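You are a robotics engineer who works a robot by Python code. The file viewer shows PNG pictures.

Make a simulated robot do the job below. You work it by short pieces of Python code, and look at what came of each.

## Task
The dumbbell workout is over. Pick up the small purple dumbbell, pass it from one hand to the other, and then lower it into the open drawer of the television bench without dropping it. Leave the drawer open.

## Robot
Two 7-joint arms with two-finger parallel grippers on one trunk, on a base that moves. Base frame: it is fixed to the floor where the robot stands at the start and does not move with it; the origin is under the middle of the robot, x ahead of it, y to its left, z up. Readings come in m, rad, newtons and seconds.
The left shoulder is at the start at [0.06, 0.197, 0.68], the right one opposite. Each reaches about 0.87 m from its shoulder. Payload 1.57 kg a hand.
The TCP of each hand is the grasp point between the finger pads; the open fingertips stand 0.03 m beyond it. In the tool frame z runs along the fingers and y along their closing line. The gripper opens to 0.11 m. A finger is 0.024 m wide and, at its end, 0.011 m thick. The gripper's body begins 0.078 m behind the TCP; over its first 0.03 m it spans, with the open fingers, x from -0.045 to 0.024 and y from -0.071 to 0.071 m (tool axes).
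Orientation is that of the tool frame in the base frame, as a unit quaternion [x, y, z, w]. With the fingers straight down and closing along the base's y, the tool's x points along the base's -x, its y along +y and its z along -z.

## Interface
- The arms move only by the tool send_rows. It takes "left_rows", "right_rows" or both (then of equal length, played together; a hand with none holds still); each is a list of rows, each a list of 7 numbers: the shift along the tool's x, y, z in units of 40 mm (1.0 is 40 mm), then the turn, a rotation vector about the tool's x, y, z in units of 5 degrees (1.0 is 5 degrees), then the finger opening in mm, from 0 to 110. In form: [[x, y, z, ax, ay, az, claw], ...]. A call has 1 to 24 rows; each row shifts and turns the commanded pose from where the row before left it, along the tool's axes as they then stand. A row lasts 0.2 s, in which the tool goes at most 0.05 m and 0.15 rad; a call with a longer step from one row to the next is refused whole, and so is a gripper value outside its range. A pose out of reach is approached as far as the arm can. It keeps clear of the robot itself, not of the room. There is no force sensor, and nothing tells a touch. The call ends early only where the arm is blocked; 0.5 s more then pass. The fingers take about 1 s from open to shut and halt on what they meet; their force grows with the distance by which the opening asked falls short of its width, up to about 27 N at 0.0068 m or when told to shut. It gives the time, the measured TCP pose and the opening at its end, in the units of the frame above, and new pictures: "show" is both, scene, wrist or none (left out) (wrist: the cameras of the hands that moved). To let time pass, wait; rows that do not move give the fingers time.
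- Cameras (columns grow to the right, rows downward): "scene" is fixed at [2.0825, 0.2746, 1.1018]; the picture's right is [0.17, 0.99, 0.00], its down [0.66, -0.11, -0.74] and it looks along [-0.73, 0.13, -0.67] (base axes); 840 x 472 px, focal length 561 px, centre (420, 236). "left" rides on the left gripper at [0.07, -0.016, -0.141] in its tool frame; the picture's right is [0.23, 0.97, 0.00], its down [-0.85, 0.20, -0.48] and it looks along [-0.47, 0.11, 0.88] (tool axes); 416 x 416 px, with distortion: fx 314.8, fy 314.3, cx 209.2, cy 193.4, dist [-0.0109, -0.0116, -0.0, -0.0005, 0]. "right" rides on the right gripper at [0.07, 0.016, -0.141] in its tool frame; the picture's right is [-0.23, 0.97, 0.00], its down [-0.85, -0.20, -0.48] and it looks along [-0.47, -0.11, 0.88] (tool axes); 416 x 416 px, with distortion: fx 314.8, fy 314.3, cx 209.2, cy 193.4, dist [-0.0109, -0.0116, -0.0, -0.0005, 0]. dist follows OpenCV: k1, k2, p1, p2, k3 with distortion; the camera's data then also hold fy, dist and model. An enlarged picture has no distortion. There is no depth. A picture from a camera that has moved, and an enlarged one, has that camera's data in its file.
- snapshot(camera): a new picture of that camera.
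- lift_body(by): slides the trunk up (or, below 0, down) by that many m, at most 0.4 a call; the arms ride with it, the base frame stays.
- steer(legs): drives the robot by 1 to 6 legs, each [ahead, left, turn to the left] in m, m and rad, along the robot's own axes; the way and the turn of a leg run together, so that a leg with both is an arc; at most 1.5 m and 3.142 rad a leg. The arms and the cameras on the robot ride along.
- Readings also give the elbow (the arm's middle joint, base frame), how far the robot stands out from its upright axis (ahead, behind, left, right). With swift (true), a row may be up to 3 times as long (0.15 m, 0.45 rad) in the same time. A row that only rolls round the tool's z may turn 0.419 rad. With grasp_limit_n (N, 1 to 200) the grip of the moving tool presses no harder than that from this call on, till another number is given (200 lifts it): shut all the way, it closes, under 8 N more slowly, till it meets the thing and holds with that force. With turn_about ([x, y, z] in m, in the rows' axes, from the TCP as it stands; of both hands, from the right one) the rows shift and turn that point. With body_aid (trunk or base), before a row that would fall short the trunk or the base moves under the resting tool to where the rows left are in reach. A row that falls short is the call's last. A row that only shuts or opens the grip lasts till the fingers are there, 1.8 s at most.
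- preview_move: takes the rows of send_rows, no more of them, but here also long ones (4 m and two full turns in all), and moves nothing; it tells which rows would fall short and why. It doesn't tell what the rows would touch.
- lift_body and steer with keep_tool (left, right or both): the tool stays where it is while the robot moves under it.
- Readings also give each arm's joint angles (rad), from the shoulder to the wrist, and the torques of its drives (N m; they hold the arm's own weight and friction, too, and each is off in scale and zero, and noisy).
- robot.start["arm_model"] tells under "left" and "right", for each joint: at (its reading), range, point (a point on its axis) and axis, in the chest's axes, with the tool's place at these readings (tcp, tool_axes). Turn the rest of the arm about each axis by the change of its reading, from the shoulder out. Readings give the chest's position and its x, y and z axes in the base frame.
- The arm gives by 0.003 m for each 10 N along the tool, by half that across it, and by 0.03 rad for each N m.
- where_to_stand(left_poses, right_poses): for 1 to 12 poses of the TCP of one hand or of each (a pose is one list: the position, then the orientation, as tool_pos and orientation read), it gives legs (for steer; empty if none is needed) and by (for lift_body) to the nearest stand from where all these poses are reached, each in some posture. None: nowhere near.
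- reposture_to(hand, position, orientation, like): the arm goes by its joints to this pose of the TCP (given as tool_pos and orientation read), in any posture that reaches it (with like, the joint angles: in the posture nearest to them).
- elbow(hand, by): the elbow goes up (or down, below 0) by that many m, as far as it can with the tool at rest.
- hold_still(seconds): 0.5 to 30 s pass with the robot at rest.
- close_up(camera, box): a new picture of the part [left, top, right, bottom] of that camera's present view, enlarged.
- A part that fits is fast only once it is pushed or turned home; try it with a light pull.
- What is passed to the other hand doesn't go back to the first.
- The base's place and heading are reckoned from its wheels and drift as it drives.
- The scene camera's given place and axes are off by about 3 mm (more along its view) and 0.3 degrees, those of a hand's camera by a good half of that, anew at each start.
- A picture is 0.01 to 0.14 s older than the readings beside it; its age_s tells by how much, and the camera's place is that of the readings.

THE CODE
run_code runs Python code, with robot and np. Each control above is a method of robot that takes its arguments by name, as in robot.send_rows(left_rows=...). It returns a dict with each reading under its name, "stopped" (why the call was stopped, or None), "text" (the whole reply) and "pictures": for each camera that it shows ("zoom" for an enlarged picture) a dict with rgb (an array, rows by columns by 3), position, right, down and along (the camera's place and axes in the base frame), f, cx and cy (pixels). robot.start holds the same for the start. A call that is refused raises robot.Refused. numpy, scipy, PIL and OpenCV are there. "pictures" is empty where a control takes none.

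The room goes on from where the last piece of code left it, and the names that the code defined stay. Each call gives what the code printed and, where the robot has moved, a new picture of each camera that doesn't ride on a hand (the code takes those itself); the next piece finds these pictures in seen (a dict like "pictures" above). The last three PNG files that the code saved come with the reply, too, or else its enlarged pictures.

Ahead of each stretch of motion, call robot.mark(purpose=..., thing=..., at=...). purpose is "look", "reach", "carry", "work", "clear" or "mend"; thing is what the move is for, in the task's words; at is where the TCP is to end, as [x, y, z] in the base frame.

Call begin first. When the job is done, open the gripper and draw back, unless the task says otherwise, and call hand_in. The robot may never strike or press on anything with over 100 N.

Request:
begin()

```text
The code runs in /workdir/runs/start0.
time: 0.0
left_tool_pos: [0.4558, 0.3768, 0.2816]
left_orientation: [0.0, 1.0, -0.001, -0.001]
left_gripper_width: 0.1099
left_joint angles: [0.426, 1.054, 0.0, 1.716, 0.0, 0.372, -0.428]
left_joint torques: [1.47, -14.92, -0.32, -4.01, -0.07, 0.0, -0.33]
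left_elbow: [0.3205, 0.317, 0.8031]
right_tool_pos: [0.3735, -0.0711, 0.3146]
right_orientation: [0.0, 1.0, 0.0, -0.001]
right_gripper_width: 0.1101
right_joint angles: [-0.368, 0.841, 0.016, 2.15, -0.075, 0.148, 0.452]
right_joint torques: [0.57, -13.67, 0.4, -2.61, -0.02, -0.07, 0.0]
right_elbow: [0.297, -0.1021, 0.8621]
trunk travel left (down, up): [-0.175, 0.815]
robot x, y, heading: [-0.0031, -0.003, -0.003]
stands out: [0.509, 0.325, 0.448, 0.291]
chest position: [0.0023, 0.0004, 0.6796]
chest axes: [[1.0, 0.0, -0.0024], [0.0, 1.0, -0.0013], [0.0024, 0.0013, 1.0]]
at 0 s; pictures: scene
```

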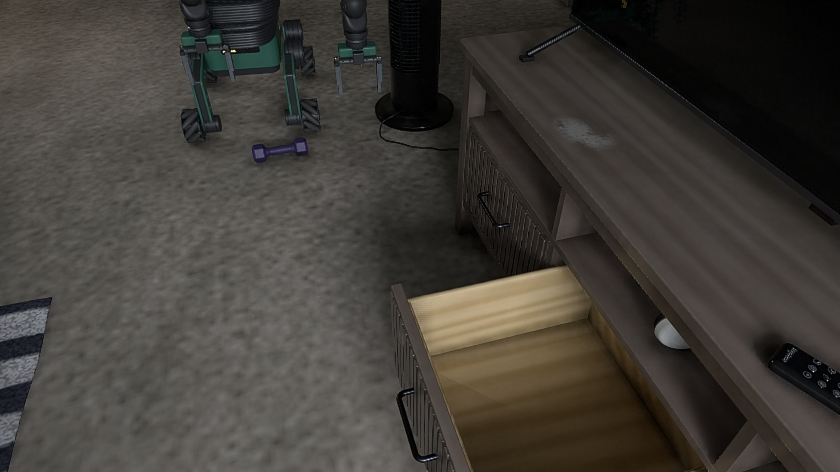

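```python
import json
s=robot.start
for k,v in s.items():
    if k not in('pictures','text'): print(k,':',v)
print({k:{kk:vv for kk,vv in v.items() if kk!='rgb'} for k,v in s['pictures'].items()})
from PIL import Image
z=robot.close_up(camera='scene',box=[220,110,340,190])
print(z['text'])
print({k:{kk:vv for kk,vv in v.items() if kk!='rgb'} for k,v in z['pictures'].items()})
Image.fromarray(z['pictures']['zoom']['rgb']).save('z1.png')
l=robot.snapshot(camera='left'); r=robot.snapshot(camera='right')
Image.fromarray(l['pictures']['left']['rgb']).save('l.png')
Image.fromarray(r['pictures']['right']['rgb']).save('r.png')
print({k:{kk:vv for kk,vv in v.items() if kk!='rgb'} for k,v in r['pictures'].items()})
```

```text
stopped : None
time : 0.0
left_tool_pos : [0.4558, 0.3768, 0.2816]
left_orientation : [0.0, 1.0, -0.001, -0.001]
left_gripper_width : 0.1099
left_joint angles : [0.426, 1.054, 0.0, 1.716, 0.0, 0.372, -0.428]
left_joint torques : [1.47, -14.92, -0.32, -4.01, -0.07, 0.0, -0.33]
left_elbow : [0.3205, 0.317, 0.8031]
right_tool_pos : [0.3735, -0.0711, 0.3146]
right_orientation : [0.0, 1.0, 0.0, -0.001]
right_gripper_width : 0.1101
right_joint angles : [-0.368, 0.841, 0.016, 2.15, -0.075, 0.148, 0.452]
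right_joint torques : [0.57, -13.67, 0.4, -2.61, -0.02, -0.07, 0.0]
right_elbow : [0.297, -0.1021, 0.8621]
trunk travel left (down, up) : [-0.175, 0.815]
robot x, y, heading : [-0.0031, -0.003, -0.003]
stands out : [0.509, 0.325, 0.448, 0.291]
chest position : [0.0023, 0.0004, 0.6796]
chest axes : [[1.0, 0.0, -0.0024], [0.0, 1.0, -0.0013], [0.0024, 0.0013, 1.0]]
arm_model : {'left': {'at': [0.42638, 1.05366, 0.0, 1.71531, 0.0007, 0.37123, -0.42708], 'range': [[-2.25147, 2.25147], [-0.31416, 2.70526], [-2.56563, 2.56563], [0.03491, 2.56563], [-2.86234, 2.86234], [-2.00713, 2.00713], [-3.00197, 3.00197]], 'point': [[0.0586, 0.1964, -0.0986], [0.0583, 0.1963, 0.0014], [0.132, 0.2297, 0.0477], [0.3198, 0.3151, 0.1249], [0.3829, 0.3437, 0.0458], [0.4532, 0.3757, -0.1499], [0.4535, 0.3758, -0.2199]], 'axis': [[-0.0024, -0.0013, 1.0], [-0.4136, 0.9104, 0.0002], [-0.7902, -0.3589, -0.4968], [-0.4136, 0.9105, 0.0002], [-0.3338, -0.1518, 0.9303], [-0.4142, 0.9102, -0.0001], [-0.0039, -0.0017, 1.0]], 'slides': [False, False, False, False, False, False, False], 'tcp': [0.4541, 0.3761, -0.3929], 'tool_axes': [[-1.0, 0.0, -0.0039], [0.0, 1.0, 0.0017], [0.0039, 0.0017, -1.0]]}, 'right': {'at': [-0.36757, 0.84177, 0.01484, 2.14972, -0.07505, 0.14923, 0.45169], 'range': [[-2.25147, 2.25147], [-0.31416, 2.70526], [-2.56563, 2.56563], [0.03491, 2.56563], [-2.86234, 2.86234], [-2.00713, 2.00713], [-3.00197, 3.00197]], 'point': [[0.0586, -0.198, -0.0992], [0.0583, -0.1981, 0.0008], [0.123, -0.1732, 0.0631], [0.296, -0.1061, 0.182], [0.3422, -0.0867, 0.0896], [0.3711, -0.0726, -0.1183], [0.3714, -0.0725, -0.1883]], 'axis': [[0.0024, 0.0013, -1.0], [-0.3593, 0.9332, 0.0004], [0.6944, 0.267, 0.6682], [-0.3685, 0.9295, 0.0115], [0.1375, 0.0667, -0.9882], [-0.4363, 0.8998, 0.0], [0.0038, 0.0019,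 -1.0]], 'slides': [False, False, False, False, False, False, False], 'tcp': [0.3721, -0.0722, -0.3613], 'tool_axes': [[-1.0, 0.0001, -0.0038], [0.0001, 1.0, 0.0019], [0.0038, 0.0019, -1.0]]}}
{'scene': {'position': array([2.0825, 0.2746, 1.1018]), 'right': array([0.1702, 0.9854, 0.    ]), 'down': array([ 0.6591, -0.1139, -0.7434]), 'along': array([-0.7325,  0.1266, -0.6689]), 'f': 560.7, 'cx': 420.0, 'cy': 236.0, 'age_s': 0.027}, 'right': {'position': array([ 0.3051, -0.0553,  0.4564]), 'right': array([ 0.2267,  0.9739, -0.0013]), 'down': array([ 0.8565, -0.1987,  0.4764]), 'along': array([ 0.4638, -0.1091, -0.8792]), 'f': 314.8, 'cx': 209.2, 'cy': 193.4, 'fy': 314.3, 'dist': array([-0.0109, -0.0116, -0.    , -0.0005,  0.    ]), 'model': 'radial', 'age_s': 0.038}, 'left': {'position': array([0.3861, 0.3599, 0.4227]), 'right': array([-2.267e-01,  9.740e-01,  7.000e-04]), 'down': array([0.8559, 0.1989, 0.4775]), 'along': array([ 0.4649,  0.1088, -0.8786]), 'f': 314.8, 'cx': 209.2, 'cy': 193.4, 'fy': 314.3, 'dist': array([-0.0109, -0.0116, -0.    , -0.0005,  0.    ]), 'model': 'radial', 'age_s': 0.034}}
5.90 times; it has an f, cx and cy of its own
{'zoom': {'position': array([2.0825, 0.2746, 1.1018]), 'right': array([0.1702, 0.9854, 0.    ]), 'down': array([ 0.6591, -0.1139, -0.7434]), 'along': array([-0.7325,  0.1266, -0.6689]), 'f': 3308.4, 'cx': 1246.0, 'cy': 743.4, 'age_s': 0.027}}
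{'right': {'position': array([ 0.3051, -0.0553,  0.4564]), 'right': array([ 0.2267,  0.9739, -0.0013]), 'down': array([ 0.8565, -0.1987,  0.4764]), 'along': array([ 0.4638, -0.1091, -0.8792]), 'f': 314.8, 'cx': 209.2, 'cy': 193.4, 'fy': 314.3, 'dist': array([-0.0109, -0.0116, -0.    , -0.0005,  0.    ]), 'model': 'radial', 'age_s': 0.038}}
at 0 s; pictures: z1.png, l.png, r.png
```

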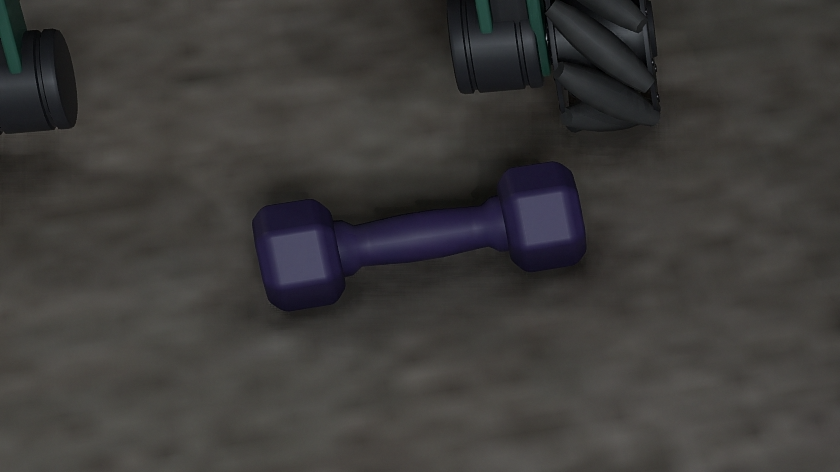

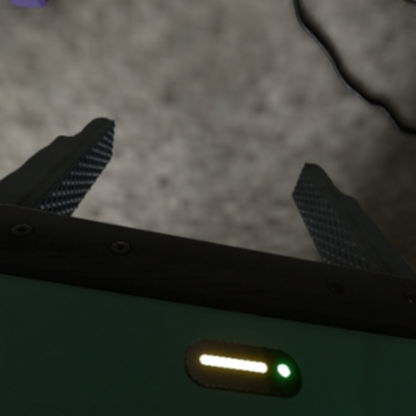

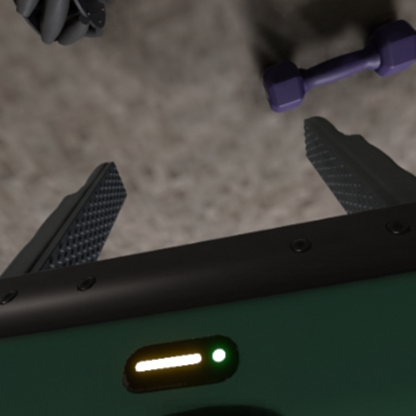

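```python
import cv2
from scipy.spatial.transform import Rotation as Rot
np.set_printoptions(precision=4,suppress=True)
def ray(c,u,v):
    if 'dist' in c:
        K=np.array([[c['f'],0,c['cx']],[0,c['fy'],c['cy']],[0,0,1]])
        x,y=cv2.undistortPoints(np.array([[[u,v]]],float),K,np.array(c['dist']))[0,0]
    else:
        x=(u-c['cx'])/c['f'];y=(v-c['cy'])/c['f']
    d=np.array(c['along'])+x*np.array(c['right'])+y*np.array(c['down'])
    return np.array(c['position']),d/np.linalg.norm(d)
def onz(c,u,v,z):
    o,d=ray(c,u,v);return o+d*(z-o[2])/d[2]
def proj(c,p):
    q=np.array(p)-c['position'];x=q@c['right']/(q@c['along']);y=q@c['down']/(q@c['along'])
    if 'dist' in c:
        k=c['dist'];r2=x*x+y*y;s=1+k[0]*r2+k[1]*r2*r2
        return np.array([c['cx']+c['f']*x*s,c['cy']+c['fy']*y*s])
    return np.array([c['cx']+c['f']*x,c['cy']+c['f']*y])
def tri(*rs):
    A=np.zeros((3,3));b=np.zeros(3)
    for o,d in rs:
        M=np.eye(3)-np.outer(d,d);A+=M;b+=M@o
    p=np.linalg.solve(A,b)
    return p,[np.linalg.norm(np.cross(p-o,d)) for o,d in rs]
Z1=z['pictures']['zoom'];S0=s['pictures']['scene']
zr=robot.close_up(camera='right',box=[250,0,416,166]);ZR=zr['pictures']['zoom']
Image.fromarray(ZR['rgb']).save('zr.png');print(ZR['rgb'].shape)
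for uv in[(298,255),(541,216),(420,236)]:
    print(uv,onz(Z1,*uv,0.025),onz(Z1,*uv,0.0))
R0=r['pictures']['right']
print(tri(ray(Z1,298,255),ray(R0,285,87)),tri(ray(Z1,541,216),ray(R0,393,47)))
zd=robot.close_up(camera='scene',box=[370,230,770,472]);ZD=zd['pictures']['zoom']
Image.fromarray(np.clip(ZD['rgb']*1.8,0,255).astype('uint8')).save('zd.png')
Image.fromarray((255*(S0['rgb']/255.)**0.6).astype('uint8')).resize((1680,944)).save('s.png')
print({k:v for k,v in ZD.items() if k!='rgb'},ZD['rgb'].shape)
```

```text
(416, 416, 3)
(298, 255) [0.3906 0.007  0.025 ] [0.3513 0.0008 0.    ]
(541, 216) [0.3729 0.147  0.025 ] [0.3332 0.144  0.    ]
(420, 236) [0.3824 0.0768 0.025 ] [0.3429 0.0722 0.    ]
(array([0.3994, 0.016 , 0.0327]), [np.float64(0.0075587463847981064), np.float64(0.007558746384798089)]) (array([0.381 , 0.1528, 0.0334]), [np.float64(0.0058137909462305844), np.float64(0.005813790946230604)])
{'position': array([2.0825, 0.2746, 1.1018]), 'right': array([0.1702, 0.9854, 0.    ]), 'down': array([ 0.6591, -0.1139, -0.7434]), 'along': array([-0.7325,  0.1266, -0.6689]), 'f': 1093.7, 'cx': 127.4, 'cy': 11.7, 'age_s': 0.027} (472, 840, 3)
at 0 s; pictures: zr.png, zd.png, s.png
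```

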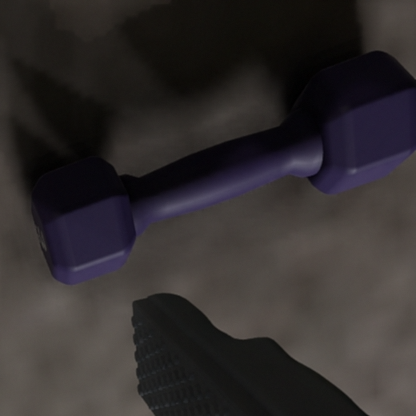

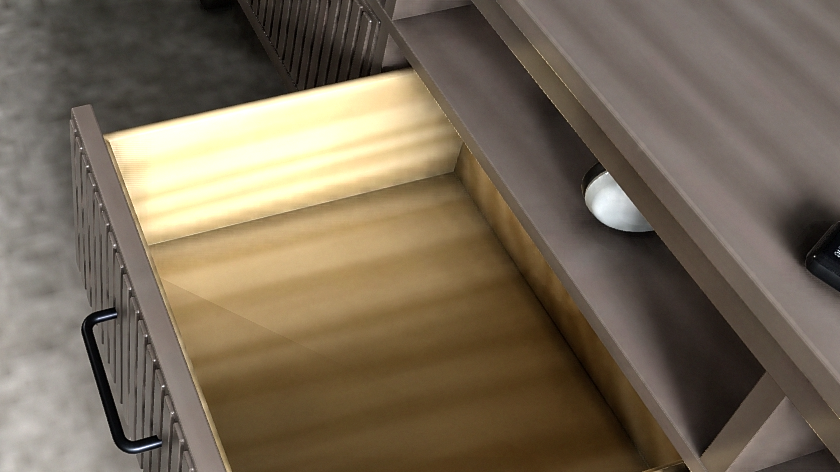

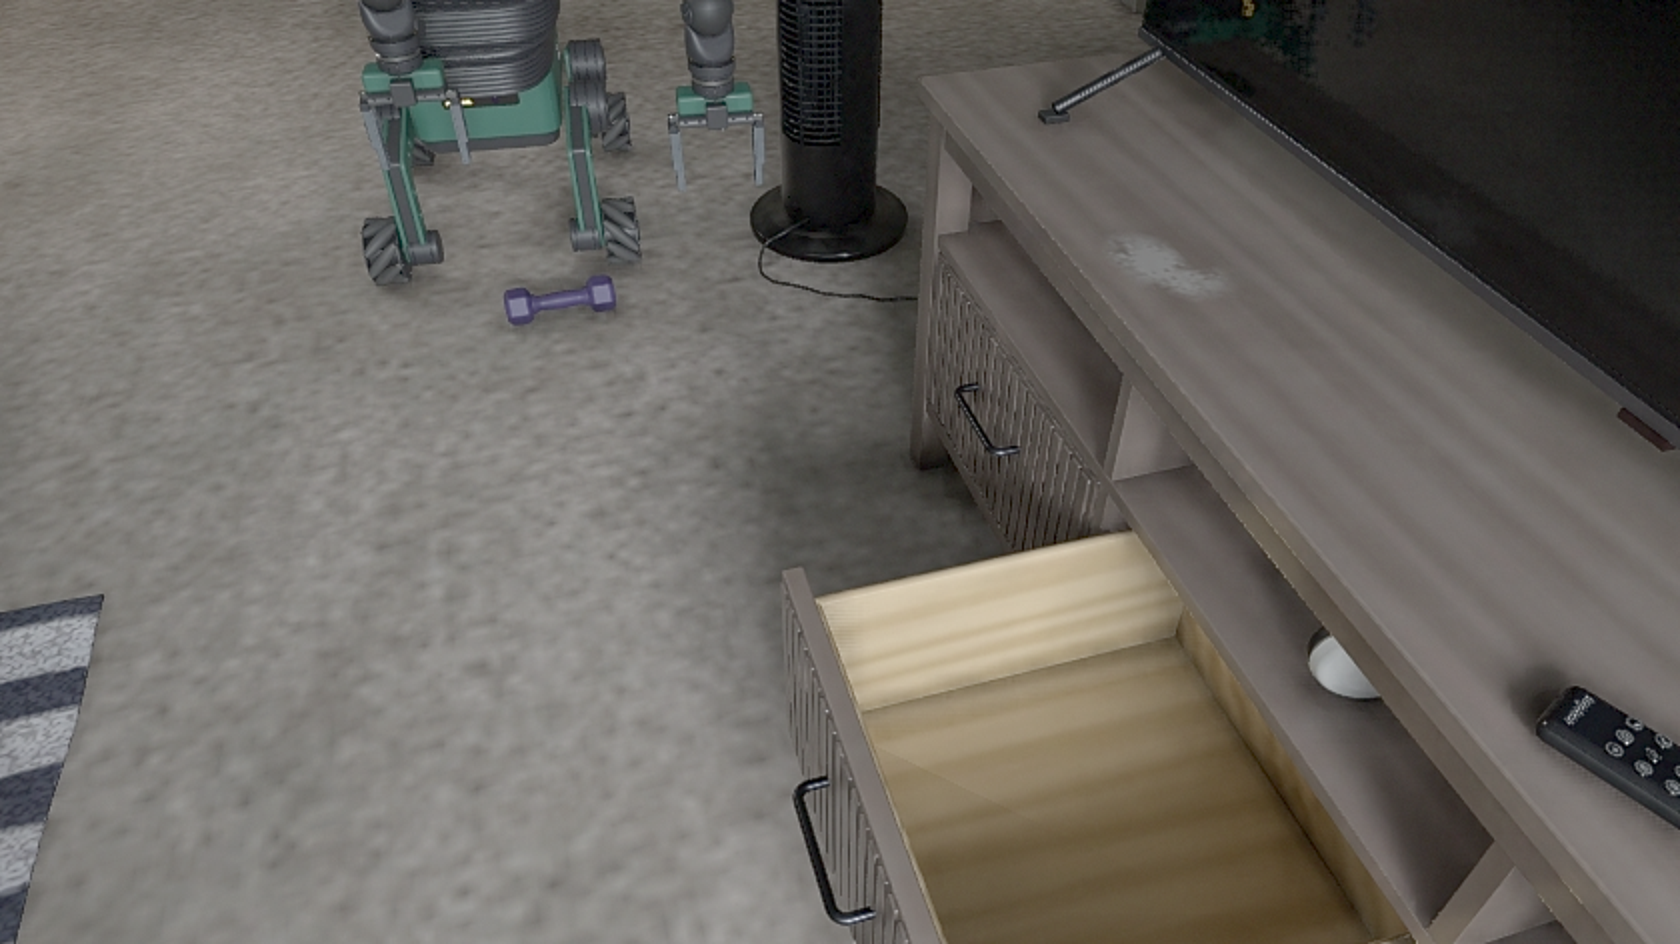

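```python
def gam(a,g=0.6): return (255*(a/255.)**g).astype('uint8')
def zoom(cam,box,name,g=0.6):
    q=robot.close_up(camera=cam,box=box)['pictures']['zoom'];Image.fromarray(gam(q['rgb'],g)).save(name);return q
ZA=zoom('scene',[400,170,570,270],'za.png',0.5)
ZB=zoom('scene',[380,250,620,380],'zb.png',0.6)
ZC=zoom('scene',[400,0,600,130],'zc.png',0.6)
foot=onz(S0,922/2,469/2,0);print('foot',foot)
for zt in[0.45,0.5,0.55,0.6]:
    print(zt,onz(S0,921/2,78/2,zt),onz(S0,1610/2,940/2,zt))
```

```text
foot [0.89   0.6033 0.    ]
0.45 [0.5609 0.6548 0.45  ] [1.8558 0.7776 0.45  ]
0.5 [0.6776 0.6256 0.5   ] [1.8732 0.7391 0.5   ]
0.55 [0.7943 0.5964 0.55  ] [1.8906 0.7005 0.55  ]
0.6 [0.9111 0.5673 0.6   ] [1.908  0.6619 0.6   ]
at 0 s; pictures: za.png, zb.png, zc.png
```

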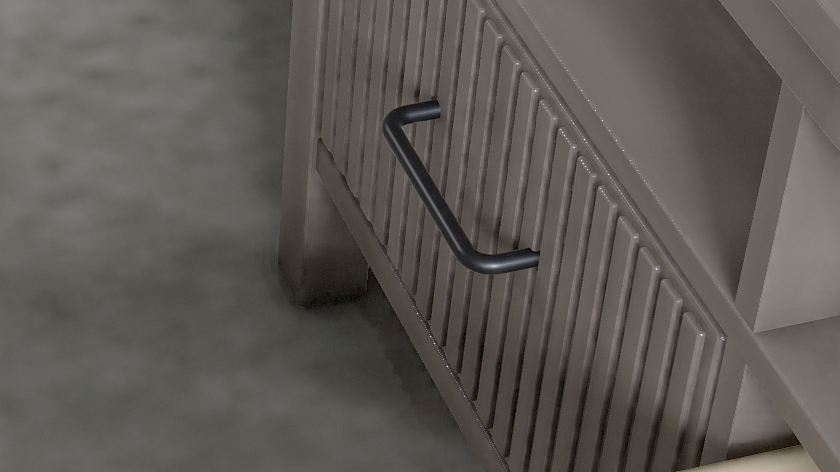

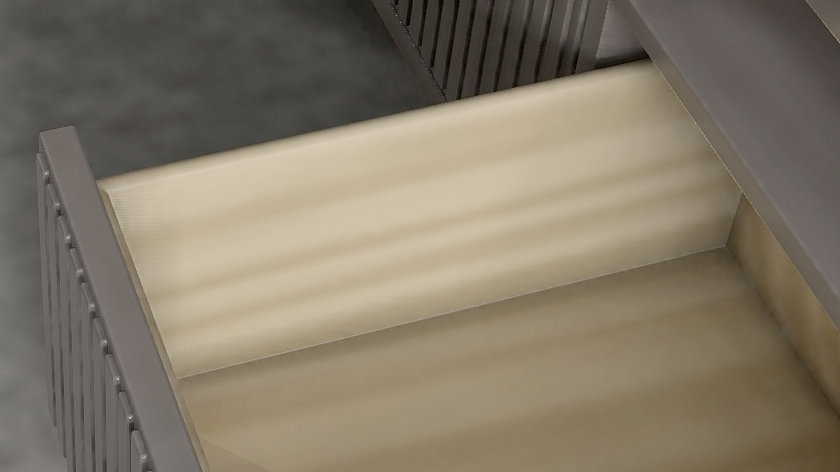

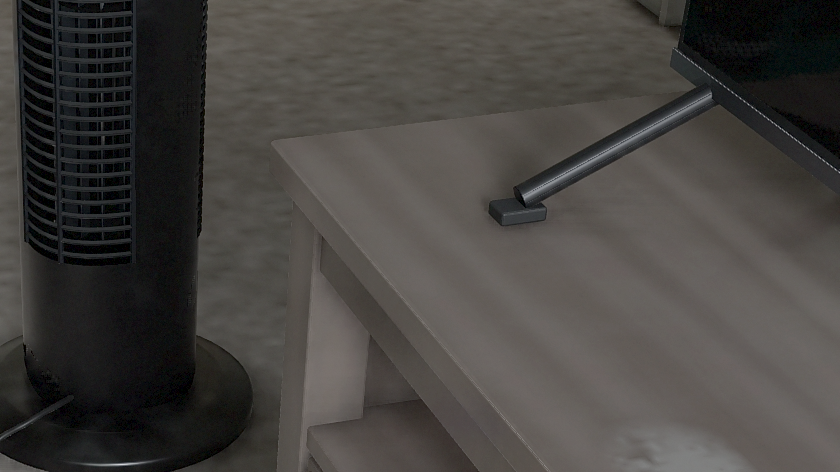

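```python
f1=onz(ZA,300,306,0);print('leg front near foot',f1,'leg back near foot',onz(ZA,367,294,0))
a=onz(S0,921/2,78/2,0.56);b=onz(S0,1610/2,940/2,0.56);ub=(b-a)/np.linalg.norm(b-a);nb=np.array([-ub[1],ub[0],0]);print('dir',ub,np.degrees(np.arctan2(ub[1],ub[0])))
def onpl(c,u,v,p0,n):
    o,d=ray(c,u,v);return o+d*((p0-o)@n)/(d@n)
def B(p): return np.array([(p-f1)@ub,(p-f1)@nb,p[2]])
for nm,c,uv in[('leg top',ZC,(315,232)),('shelf corner',ZC,(307,428)),('closed drawer top right',ZA,(724,336)),('divider foot',ZA,(753,335)),('side top at shelf',ZB,(650,58)),('top corner',ZC,(272,142)),('rail bottom',ZA,(316,165)),('divider2',ZD,(700,455))]:
    p=onpl(c,*uv,f1,nb);print(nm,p,B(p))
pc=onpl(ZA,724,336,f1,nb)
for h in[0.33,0.35,0.37,0.39]:
    print(h,'front corner',B(onz(ZB,40,131,h)),B(onz(ZB,74,126,h)),'side top',B(onz(ZB,100,180,h-0.02)),B(onz(ZB,650,58,h-0.02)),'far side',B(onz(ZD,660,468,h-0.02)))
for h in[0.14,0.16,0.18,0.2,0.22]:
    print(h,'floor',B(onz(ZB,178,379,h)),B(onz(ZB,724,246,h)),B(onz(ZD,640,465,h)))
```

```text
leg front near foot [0.8907 0.5988 0.    ] leg back near foot [0.8869 0.6427 0.    ]
dir [0.9955 0.0945 0.    ] 5.421062351641622
leg top [0.8951 0.5992 0.5325] [ 0.0044 -0.      0.5325]
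shelf corner [0.9038 0.6001 0.3968] [ 0.0131 -0.      0.3968]
closed drawer top right [1.3639 0.6437 0.395 ] [ 0.4753 -0.      0.395 ]
divider foot [1.3834 0.6456 0.4129] [ 0.4949 -0.      0.4129]
side top at shelf [1.43   0.65   0.3985] [ 0.5417 -0.      0.3985]
top corner [0.805  0.5907 0.5545] [-0.0861 -0.      0.5545]
rail bottom [0.9024 0.5999 0.1218] [ 0.0118 -0.      0.1218]
divider2 [1.8222 0.6872 0.4305] [ 0.9356 -0.      0.4305]
0.33 front corner [ 0.4467 -0.2979  0.33  ] [ 0.4479 -0.2794  0.33  ] side top [ 0.4717 -0.2714  0.31  ] [0.4644 0.0548 0.31  ] far side [0.8969 0.0433 0.31  ]
0.35 front corner [ 0.4651 -0.3015  0.35  ] [ 0.4663 -0.2835  0.35  ] side top [ 0.489  -0.2755  0.33  ] [0.4819 0.0424 0.33  ] far side [0.9034 0.0312 0.33  ]
0.37 front corner [ 0.4835 -0.305   0.37  ] [ 0.4846 -0.2875  0.37  ] side top [ 0.5063 -0.2797  0.35  ] [0.4994 0.03   0.35  ] far side [0.91   0.0191 0.35  ]
0.39 front corner [ 0.5018 -0.3086  0.39  ] [ 0.503  -0.2916  0.39  ] side top [ 0.5235 -0.2838  0.37  ] [0.5168 0.0176 0.37  ] far side [0.9165 0.007  0.37  ]
0.14 floor [ 0.4886 -0.2305  0.14  ] [0.4817 0.1297 0.14  ] [0.8342 0.1304 0.14  ]
0.16 floor [ 0.5025 -0.2347  0.16  ] [0.4957 0.1179 0.16  ] [0.8409 0.1186 0.16  ]
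0.18 floor [ 0.5164 -0.239   0.18  ] [0.5097 0.1062 0.18  ] [0.8476 0.1068 0.18  ]
0.2 floor [ 0.5303 -0.2432  0.2   ] [0.5237 0.0944 0.2   ] [0.8542 0.0951 0.2   ]
0.22 floor [ 0.5441 -0.2475  0.22  ] [0.5377 0.0827 0.22  ] [0.8609 0.0833 0.22  ]
at 0 s; pictures: none, as the robot has not moved
```

```python
from scipy.spatial.transform import Slerp
from scipy.interpolate import CubicSpline, PchipInterpolator
last=dict(s)
def pose(h,st=None):
    st=st or last
    return np.array(st[h+'_tool_pos']),Rot.from_quat(st[h+'_orientation'])
def rows_from(p0,R0,poses,claws):
    out=[];p,R=np.array(p0),R0
    for (q,Q),c in zip(poses,claws):
        d=R.inv().apply(np.array(q)-p)/0.04; a=np.degrees((R.inv()*Q).as_rotvec())/5
        out.append([*map(float,d),*map(float,a),float(c)]);p,R=np.array(q),Q
    return out
def ease(n,a=0.25):
    t=(np.arange(n)+0.5)/n;v=np.minimum(1,np.minimum(t/a,(1-t)/a))*0.85+0.15
    return np.cumsum(v)/v.sum()
def bez(P,t):
    P=[np.array(p,float) for p in P]
    while len(P)>1:P=[(1-t)*P[i]+t*P[i+1] for i in range(len(P)-1)]
    return P[0]
def path(P,R0,R1,n,r0=0,r1=1,a=0.25):
    tt=np.linspace(0,1,200);pts=np.array([bez(P,t) for t in tt]);L=np.r_[0,np.cumsum(np.linalg.norm(np.diff(pts,axis=0),axis=1))]
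    sl=Slerp([0,1],Rot.concatenate([R0,R1]));out=[]
    for e in ease(n,a):
        t=np.interp(e*L[-1],L,tt) if L[-1]>1e-6 else e
        out.append((bez(P,t),sl(np.clip((e-r0)/(r1-r0),0,1))))
    return out
def chk(rows):
    r=np.array(rows);return len(r),round(np.linalg.norm(r[:,:3],axis=1).max()*0.04,4),round(np.radians(np.linalg.norm(r[:,3:6],axis=1).max()*5),4)
def RT(x,zz):
    zz=np.array(zz,float);zz/=np.linalg.norm(zz);x=np.array(x,float);x-=zz*(x@zz);x/=np.linalg.norm(x)
    return Rot.from_matrix(np.c_[x,np.cross(zz,x),zz])
def show(o):
    print('stopped',o.get('stopped'))
    for k in o:
        if k not in('pictures','text','stopped','chest axes','arm_model'):print(' ',k,o[k])
ax=np.array([-0.0177,0.14,0]);ax/=np.linalg.norm(ax)
Rg=RT(ax,[0,0,-1]);pR,RR=pose('right');pL,RL=pose('left')
g=np.array([0.39,0.068,0.036])
th=np.radians(60)
H=np.array([0.47,0.0,0.45])
RhR=RT([-1,0,0],[0,np.sin(th),-np.cos(th)]);RhL=RT([-1,0,0],[0,-np.sin(th),-np.cos(th)])
rr=rows_from(pR,RR,[(g+[0,0,0.1],Rg),(g,Rg),(g+[0,0,0.1],Rg),(H+[0.031,0,0],RhR),(H+[0.031,0,0],RhR)],[70,70,28,28,28])
lr=rows_from(pL,RL,[(pL,RL)]*3+[(H-0.1*RhL.apply([0,0,1]),RhL),(H,RhL)],[110,110,110,65,65])
o=robot.preview_move(left_rows=lr,right_rows=rr);print(o['text'])
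o=robot.preview_move(right_rows=rr[:2]);print(o['text'])
```

```text
right hand would fall short: row 4, 5 (row 4: the arm would meet the robot's body; short by 0.31 m and 1.571 rad; another posture of the arm reaches the last pose; with body_aid the robot looks for a place from which the rows are in reach)
every row is in reach
at 0 s; pictures: scene
```

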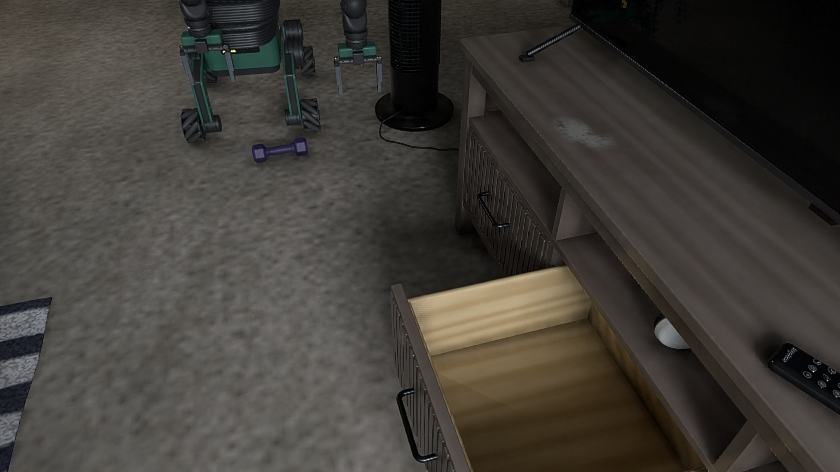

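```python
def prev(rp=None,lp=None,rc=28,lc=65):
    kw={}
    if rp: kw['right_rows']=rows_from(*pose('right'),rp,[rc]*len(rp))
    if lp: kw['left_rows']=rows_from(*pose('left'),lp,[lc]*len(lp))
    return robot.preview_move(**kw)['text']
pick=[(g+[0,0,0.1],Rg),(g,Rg),(g+[0,0,0.1],Rg)]
for H in[np.array([0.47,0,0.45]),np.array([0.5,0,0.4]),np.array([0.52,-0.03,0.5])]:
    print(H)
    print(' V right only:',prev(pick+[(H+[0.031,0,0],RhR)]))
    print(' V left only:',prev(None,[(H-0.1*RhL.apply([0,0,1]),RhL)]))
    RvR=RT([0,0,1],[0.5,0.866,0]);RvL=RT([0,0,1],[0.5,-0.866,0])
    print(' vert right only:',prev(pick+[(H,RvR)]))
    print(' vert left only:',prev(None,[(H-0.1*RvL.apply([0,0,1]),RvL)]))
```

```text
[0.47 0.   0.45]
 V right only: right hand would fall short: row 4 (row 4: the arm would meet the robot's body; short by 0.31 m and 1.571 rad; another posture of the arm reaches the last pose; with body_aid the robot looks for a place from which the rows are in reach)
 V left only: every row is in reach
 vert right only: every row is in reach
 vert left only: every row is in reach
[0.5 0.  0.4]
 V right only: right hand would fall short: row 4 (row 4: the arm would meet the robot's body; short by 0.272 m and 1.518 rad; another posture of the arm reaches the last pose; with body_aid the robot looks for a place from which the rows are in reach)
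 V left only: every row is in reach
 vert right only: every row is in reach
 vert left only: every row is in reach
[ 0.52 -0.03  0.5 ]
 V right only: right hand would fall short: row 4 (row 4: the arm would meet the robot's body; short by 0.365 m and 1.518 rad; another posture of the arm reaches the last pose; with body_aid the robot looks for a place from which the rows are in reach)
 V left only: every row is in reach
 vert right only: right hand would fall short: row 4 (row 4: joint 7 at its end (1 is at the shoulder); short by 0.036 m and 0.157 rad; another posture of the arm reaches the last pose; with body_aid the robot looks for a place from which the rows are in reach)
 vert left only: every row is in reach
at 0 s; pictures: scene
```

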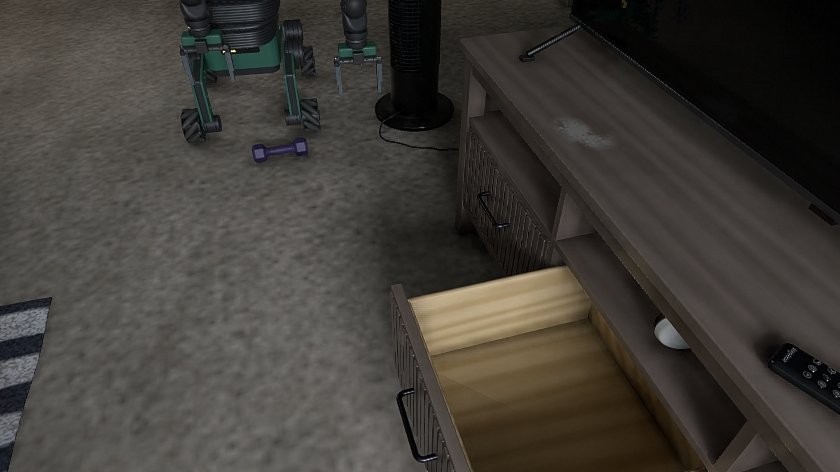

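```python
AM=s['arm_model']
from scipy.optimize import least_squares
def fk(h,q,chest=np.array([0.0023,0.0004,0.6796-0.005])):
    m=AM[h];R=np.eye(3);t=np.zeros(3);pts=[]
    for i in range(7):
        a=np.array(m['axis'][i]);a/=np.linalg.norm(a);p=np.array(m['point'][i]);pts.append(R@p+t+chest)
        Ri=Rot.from_rotvec(a*(q[i]-m['at'][i])).as_matrix();t=t+R@(p-Ri@p);R=R@Ri
    return R@np.array(m['tcp'])+t+chest,Rot.from_matrix(R@np.array(m['tool_axes']).T),pts
def ikpath(h,q0,poses,nsub=12,w=0.02):
    q=np.array(q0);p,R,_=fk(h,q);rg=np.array(AM[h]['range']);out=[]
    for (p1,R1) in poses:
        sl=Slerp([0,1],Rot.concatenate([R,R1]))
        for t in np.linspace(0,1,nsub+1)[1:]:
            pt=(1-t)*p+t*p1;Rt=sl(t);qp=q.copy()
            def f(x):
                a,b,_=fk(h,x);return np.r_[(a-pt)*10,(b*Rt.inv()).as_rotvec()*3,(x-qp)*w]
            q=least_squares(f,q,bounds=(rg[:,0],rg[:,1])).x
        a,b,pts=fk(h,q);out.append((q.copy(),np.linalg.norm(a-p1),pts[3]));p,R=p1,R1
    return out
Rg2=RT(-ax,[0,0,-1])
H=np.array([0.48,0,0.42])
for nm,Rp,Rh in[('V +Y',Rg,RhR),('V -Y',Rg2,RhR),('vert up',Rg,RT([0,0,1],[0.5,.866,0])),('vert down',Rg2,RT([0,0,-1],[0.5,.866,0]))]:
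    print(nm)
    ps=[(g+[0,0,0.1],Rp),(g,Rp),(g+[0,0,0.1],Rp),(H,Rh)]
    for o in ikpath('right',s['right_joint angles'],ps,6):print('   ',o)
    print(prev(ps))
for nm,Rh in[('V',RhL),('vert up',RT([0,0,1],[0.5,-.866,0])),('vert down',RT([0,0,-1],[0.5,-.866,0]))]:
    print('left',nm,ikpath('left',s['left_joint angles'],[(H,Rh)],8))
```

```text
V +Y
    (array([-0.8347,  1.492 , -0.1959,  1.4187,  0.7058,  0.305 ,  1.5809]), np.float64(9.573672633434467e-06), array([0.2756, 0.0292, 0.666 ]))
    (array([-0.8434,  1.8549, -0.2545,  0.9852,  0.7099,  0.3815,  1.6872]), np.float64(5.681773467439913e-06), array([0.2595, 0.012 , 0.5561]))
    (array([-0.8339,  1.4919, -0.1949,  1.4186,  0.7026,  0.3046,  1.5833]), np.float64(2.100787353926762e-06), array([0.2757, 0.0291, 0.666 ]))
    (array([ 0.9106,  1.6241,  1.2138,  1.8033, -0.5838,  0.615 ,  0.1681]), np.float64(1.0256244876479272e-05), array([ 0.2769, -0.4218,  0.6467]))
right hand would fall short: row 4 (row 4: the arm would meet the robot's body; short by 0.279 m and 1.571 rad; another posture of the arm reaches the last pose; with body_aid the robot looks for a place from which the rows are in reach)
V -Y
    (array([-0.511 ,  1.4945,  0.2119,  1.4191, -0.7496,  0.313 , -0.4438]), np.float64(8.925503564033381e-06), array([ 0.3295, -0.0384,  0.6653]))
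    (array([-0.5035,  1.8577,  0.2729,  0.9858, -0.752 ,  0.3887, -0.5581]), np.float64(5.772264461887108e-06), array([ 0.3088, -0.0501,  0.5555]))
    (array([-0.5119,  1.4944,  0.2108,  1.419 , -0.7462,  0.3124, -0.4462]), np.float64(2.1148715485915377e-06), array([ 0.3294, -0.0382,  0.6654]))
    (array([ 0.7791,  1.3693,  0.9743,  1.8032,  0.0775,  0.541 , -0.3452]), np.float64(3.893359394132489e-06), array([ 0.3007, -0.3935,  0.7184]))
every row is in reach
vert up
    (array([-0.8347,  1.492 , -0.1959,  1.4187,  0.7058,  0.305 ,  1.5809]), np.float64(9.573672633434467e-06), array([0.2756, 0.0292, 0.666 ]))
    (array([-0.8434,  1.8549, -0.2545,  0.9852,  0.7099,  0.3815,  1.6872]), np.float64(5.681773467439913e-06), array([0.2595, 0.012 , 0.5561]))
    (array([-0.8339,  1.4919, -0.1949,  1.4186,  0.7026,  0.3046,  1.5833]), np.float64(2.100787353926762e-06), array([0.2757, 0.0291, 0.666 ]))
    (array([ 1.3587,  2.1993,  1.0559,  2.0093, -0.2451,  0.2102,  1.0236]), np.float64(4.660748127900694e-06), array([ 0.1421, -0.4266,  0.4785]))
every row is in reach
vert down
    (array([-0.511 ,  1.4945,  0.2119,  1.4191, -0.7496,  0.313 , -0.4438]), np.float64(8.925503564033381e-06), array([ 0.3295, -0.0384,  0.6653]))
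    (array([-0.5035,  1.8577,  0.2729,  0.9858, -0.752 ,  0.3887, -0.5581]), np.float64(5.772264461887108e-06), array([ 0.3088, -0.0501,  0.5555]))
    (array([-0.5119,  1.4944,  0.2108,  1.419 , -0.7462,  0.3124, -0.4462]), np.float64(2.1148715485915377e-06), array([ 0.3294, -0.0382,  0.6654]))
    (array([ 0.4653,  1.3592,  0.3768,  2.0088, -1.3444, -1.2439, -0.2729]), np.float64(2.1862663353159624e-06), array([ 0.3441, -0.3254,  0.7089]))
every row is in reach
left V [(array([ 0.6768,  1.2458,  0.8192,  1.8018,  0.4535,  0.586 , -0.6401]), np.float64(1.0259682296128595e-06), array([0.3122, 0.3656, 0.753 ]))]
left vert up [(array([ 0.8586,  1.601 ,  0.7123,  2.0069,  1.5227,  0.7881, -0.3177]), np.float64(1.0943105521253209e-05), array([0.2806, 0.416 , 0.6405]))]
left vert down [(array([ 1.4862,  2.3773,  1.1007,  2.0078, -0.9678,  0.3332, -1.5024]), np.float64(1.4075016083625845e-05), array([0.1099, 0.3968, 0.441 ]))]
at 0 s; pictures: scene
```

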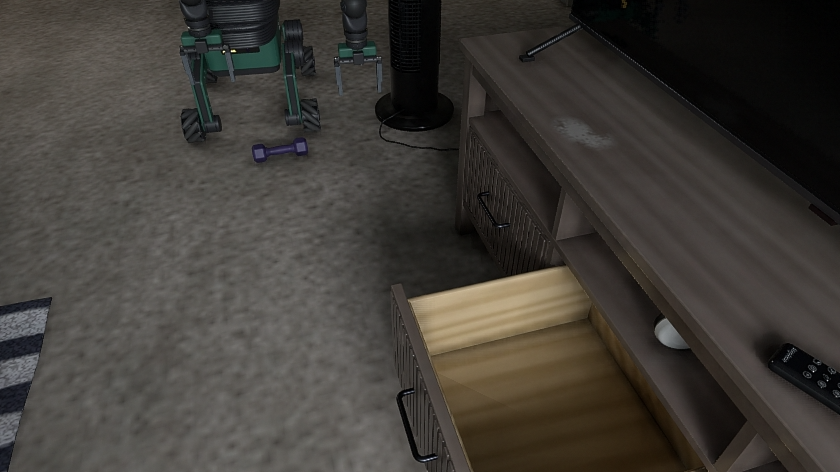

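```python
H=np.array([0.48,0,0.40])
zL=RhL.apply([0,0,1]);zR=RhR.apply([0,0,1]);HL=H+[0.031,0,0]
Rdown=RT([-1,0,0],[0,0,-1])
rp=[(g+[0,0,0.1],Rg2),(g,Rg2),(g+[0,0,0.1],Rg2),(H,RhR),(H,RhR),(H-0.1*zR,RhR)]
lp=[(pL,RL)]*3+[(HL-0.1*zL,RhL),(HL,RhL),(HL,RhL)]
print(robot.preview_move(right_rows=rows_from(pR,RR,rp,[70,70,28,28,28,65]),left_rows=rows_from(pL,RL,lp,[110,110,110,65,65,28]))['text'])
print(proj(S0,H))
def send(**kw):
    global last
    o=robot.send_rows(**kw);last=o;show(o);return o
pre=np.array([0.388,0.068,0.135])
ps=path([pR,[0.388,0.068,0.27],pre],RR,Rg2,16)
rows=rows_from(pR,RR,ps,np.linspace(110,75,16));print(chk(rows))
robot.mark(purpose='reach',thing='small purple dumbbell',at=[0.388,0.068,0.036])
o=send(right_rows=rows,show='wrist')
R1=o['pictures']['right'];Image.fromarray(R1['rgb']).resize((832,832)).save('r1.png')
```

```text
every row is in reach
[230.6009  60.5874]
(16, np.float64(0.0196), np.float64(0.1346))
stopped None
  time 4.8
  left_tool_pos [0.4562, 0.3772, 0.2818]
  left_orientation [0.0, 1.0, -0.001, -0.001]
  left_gripper_width 0.1099
  left_joint angles [0.426, 1.037, 0.0, 1.723, 0.0, 0.382, -0.428]
  left_joint torques [1.36, -14.93, -0.26, -3.86, -0.08, 0.01, -0.3]
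  left_elbow [0.319, 0.3131, 0.8012]
  right_tool_pos [0.3893, 0.0678, 0.1359]
  right_orientation [0.749, -0.662, 0.001, 0.0]
  right_gripper_width 0.0748
  right_joint angles [-0.431, 1.497, 0.312, 1.442, -1.018, 0.37, -0.258]
  right_joint torques [0.61, -16.67, 2.73, -2.54, 0.02, -0.03, -0.02]
  right_elbow [0.3391, -0.056, 0.663]
  right joints allow a turn about the tool's z of [0.175, -2.793]
  trunk travel left (down, up) [-0.175, 0.815]
  robot x, y, heading [-0.0031, -0.003, -0.003]
  stands out [0.51, 0.324, 0.448, 0.291]
  chest position [0.0017, 0.0016, 0.6733]
at 5 s; pictures: scene, r1.png
```

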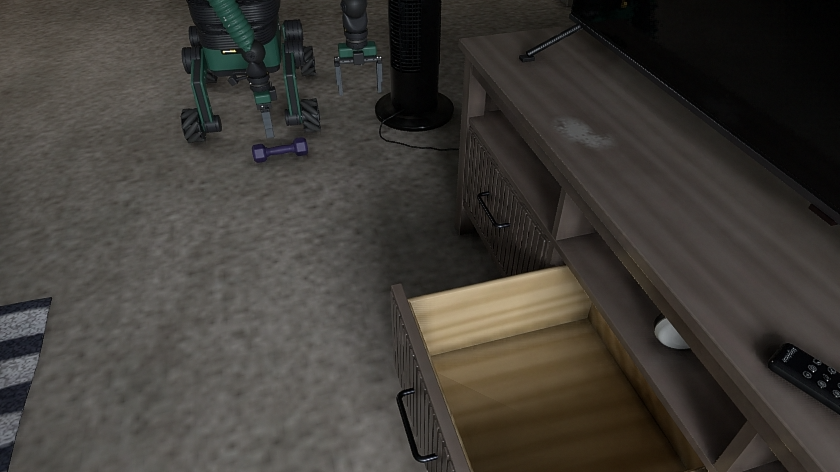

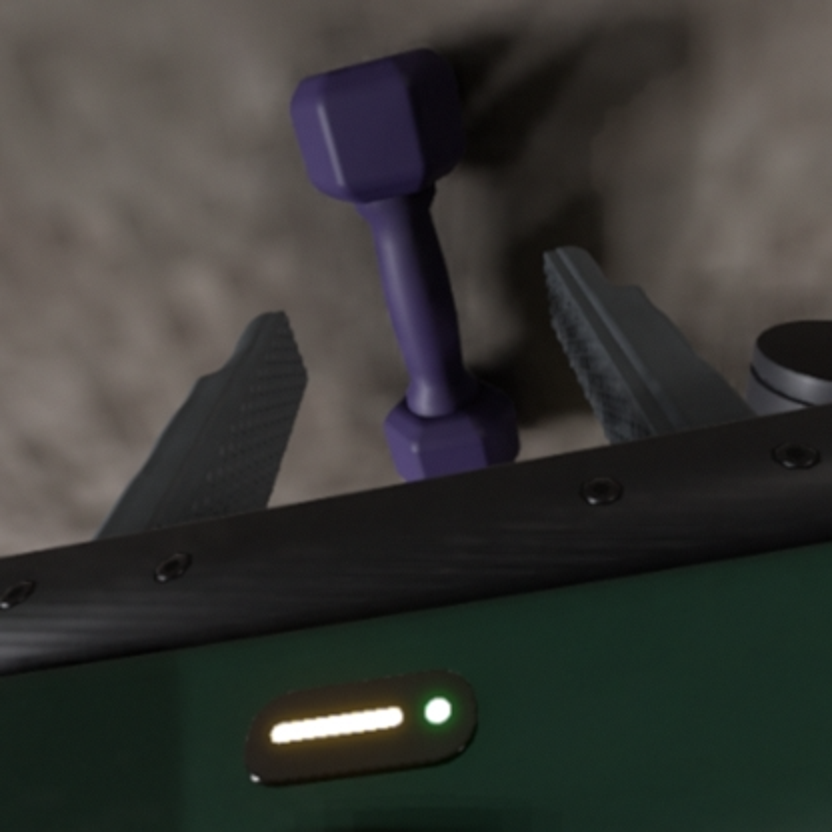

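```python
zq=robot.close_up(camera='right',box=[80,10,330,260])['pictures']['zoom'];ZR1=zq
def pmask(a):
    a=cv2.GaussianBlur(a.astype(np.float32),(0,0),1.0)
    return ((a[...,2]-a[...,1])/(a[...,2]+a[...,1]+8)>0.10)
def projN(c,P):
    q=P-c['position'];w=q@c['along'];x=q@c['right']/w;y=q@c['down']/w
    if 'dist' in c:
        k=c['dist'];r2=x*x+y*y;sc=1+k[0]*r2+k[1]*r2*r2
        return np.c_[c['cx']+c['f']*x*sc,c['cy']+c['fy']*y*sc]
    return np.c_[c['cx']+c['f']*x,c['cy']+c['f']*y]
def parts(F,Lt,Lh,rm,re,ch=0.007):
    out=[];an=np.arange(6)*np.pi/3;Rr=F/np.sqrt(3)
    def ring(x,r,a): return np.c_[np.full(len(a),x),r*np.cos(a),r*np.sin(a)]
    an2=np.r_[an-0.06,an+0.06];k=0.968
    for sg in(-1,1):
        x0=Lt/2-Lh;x1=Lt/2
        out.append(np.vstack([ring(sg*x0,Rr*k-ch,an2),ring(sg*(x0+ch),Rr*k,an2),ring(sg*(x1-ch),Rr*k,an2),ring(sg*x1,Rr*k-ch,an2)]))
    a=np.linspace(0,2*np.pi,24,endpoint=False);x0=Lt/2-Lh
    out.append(np.vstack([ring(x,rm-(rm-re)*(x/(x0-0.012))**2,a) for x in np.linspace(-(x0-0.012),x0-0.012,9)]))
    for sg in(-1,1): out.append(np.vstack([ring(sg*(x0-0.012),re,a),ring(sg*(x0-0.005),rm*1.08,a),ring(sg*x0,rm*1.08,a)]))
    return out
def render(c,pts,p,R,ss=2):
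    h,w=c['rgb'].shape[:2];m=np.zeros((h*ss,w*ss),np.uint8)
    for P in pts:
        uv=projN(c,R.apply(P)+p)*ss-0.5
        cv2.fillConvexPoly(m,cv2.convexHull(np.round(uv*16).astype(np.int32)),255,cv2.LINE_8,4)
    return cv2.resize(m,(w,h),interpolation=cv2.INTER_AREA)/255.
def overlay(c,m):
    im=gam(c['rgb']).copy();cs,_=cv2.findContours((m>0.5).astype('uint8'),cv2.RETR_LIST,cv2.CHAIN_APPROX_NONE);cv2.drawContours(im,cs,-1,(0,255,0),1);return im
from scipy.optimize import minimize
def fit(cs,x0,free):
    ms=[pmask(c['rgb']).astype(float) for c in cs];x0=np.array(x0,float);sc=np.array([.003,.003,.02,.002,.003,.002,.001,.001])
    def mk(d):
        x=x0.copy();x[free]+=d*sc[free];return x
    def f(d):
        x=mk(d);pt=parts(*x[3:]);p=np.array([x[0],x[1],x[3]/2]);R=Rot.from_euler('z',x[2])
        return sum(np.abs(render(c,pt,p,R)-m).sum()/m.sum() for c,m in zip(cs,ms))
    r=minimize(f,np.zeros(len(free)),method='Powell',options=dict(xtol=0.02,ftol=1e-3));return mk(r.x),r.fun
x0=[0.388,0.082,np.radians(97),0.055,0.19,0.048,0.0145,0.012]
xs,e=fit([Z1],x0,list(range(8)));print('scene',xs,np.degrees(xs[2]),e)
xr,e=fit([ZR1],xs,[0,1,2]);print('right',xr,np.degrees(xr[2]),e)
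xr2,e=fit([ZR1],xr,list(range(8)));print('right all',xr2,np.degrees(xr2[2]),e)
xr0,e=fit([ZR],xr2,[0,1,2]);print('right first',xr0,np.degrees(xr0[2]),e)
def ov(c,x): return overlay(c,render(c,parts(*x[3:]),np.array([x[0],x[1],x[3]/2]),Rot.from_euler('z',x[2])))
Image.fromarray(ov(Z1,xs)).save('o1.png');Image.fromarray(np.hstack([ov(ZR1,xr2),ov(ZR,xr0)])).resize((1664,832)).save('o2.png')
```

```text
scene [0.3858 0.0779 1.6921 0.0547 0.1842 0.0436 0.0141 0.0118] 96.95139066355082 0.01919606381198822
right [0.392  0.0901 1.6858 0.0547 0.1842 0.0436 0.0141 0.0118] 96.58792567944688 0.099362243303094
right all [0.3923 0.0888 1.6883 0.0535 0.181  0.042  0.0136 0.0113] 96.73097417527353 0.07058165437680358
right first [0.3917 0.092  1.6896 0.0535 0.181  0.042  0.0136 0.0113] 96.80871208356413 0.03390057784037867
at 5 s; pictures: o1.png, o2.png
```

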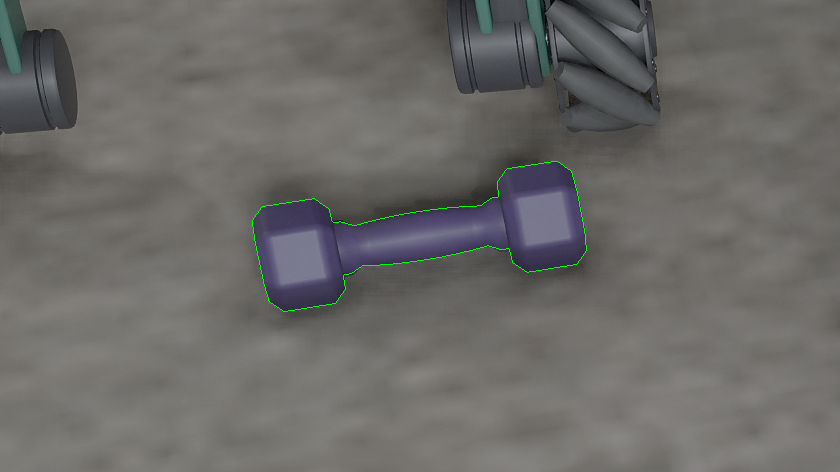

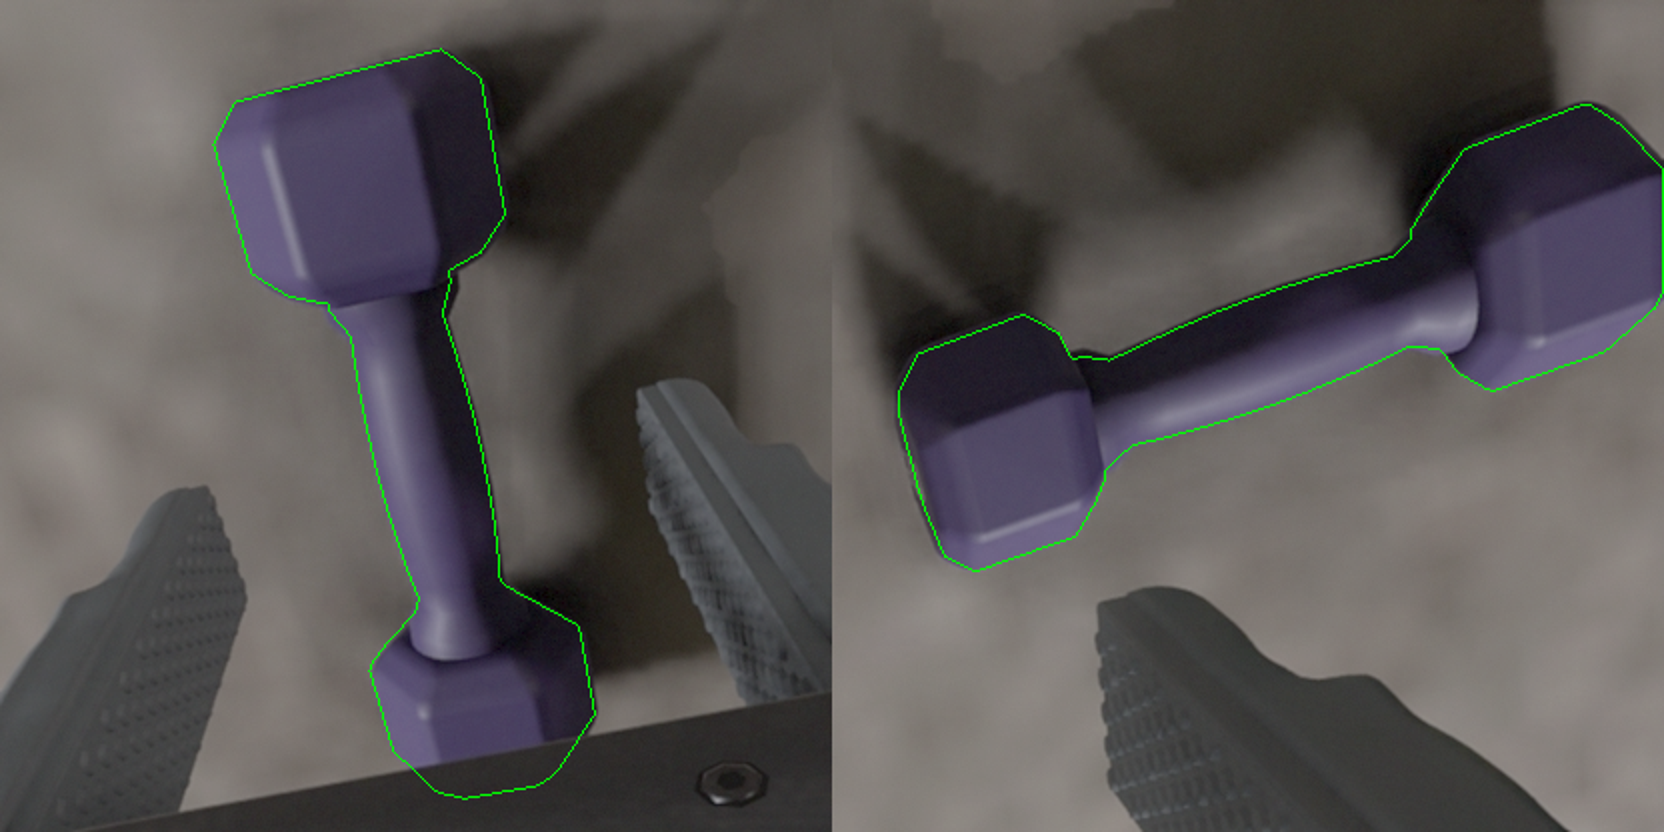

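```python
DIM=[0.054,0.182,0.0425,0.0138,0.0115]
cen=np.array([0.392,0.089,0.027]);ax=np.array([np.cos(np.radians(96.8)),np.sin(np.radians(96.8)),0])
Rg2=RT(-ax,[0,0,-1]);g=cen-0.014*ax;g[2]=0.036
p0,Q0=pose('right')
ps=path([p0,g+[0,0,0.06],g],Q0,Rg2,7,a=0.35)
rows=rows_from(p0,Q0,ps,np.linspace(72,58,7))+[[0,0,0,0,0,0,0]];print(chk(rows))
robot.mark(purpose='reach',thing='small purple dumbbell',at=list(map(float,g)))
o=send(right_rows=rows,show='wrist')
R2=o['pictures']['right'];Image.fromarray(gam(R2['rgb'],0.8)).resize((832,832)).save('r2.png')
Z2=zoom('scene',[210,90,350,180],'z2.png')
```

```text
(8, np.float64(0.0201), np.float64(0.001))
stopped None
  time 7.4
  left_tool_pos [0.4562, 0.3771, 0.2819]
  left_orientation [0.0, 1.0, -0.001, -0.001]
  left_gripper_width 0.1099
  left_joint angles [0.426, 1.058, 0.0, 1.71, 0.0, 0.372, -0.428]
  left_joint torques [1.59, -14.94, -0.28, -4.1, -0.12, 0.01, -0.33]
  left_elbow [0.3196, 0.3163, 0.8049]
  right_tool_pos [0.3933, 0.0756, 0.0372]
  right_orientation [0.748, -0.664, -0.001, 0.001]
  right_gripper_width 0.0265
  right_joint angles [-0.431, 1.916, 0.429, 0.916, -0.997, 0.483, -0.475]
  right_joint torques [-0.04, -14.45, 3.76, -2.16, 0.27, -0.04, -0.08]
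  right_elbow [0.31, -0.0667, 0.5462]
  right joints allow a turn about the tool's z of [0.349, -2.443]
  trunk travel left (down, up) [-0.175, 0.815]
  robot x, y, heading [-0.0031, -0.003, -0.003]
  stands out [0.51, 0.324, 0.448, 0.291]
  chest position [0.001, 0.0021, 0.6799]
at 7 s; pictures: scene, r2.png, z2.png
```

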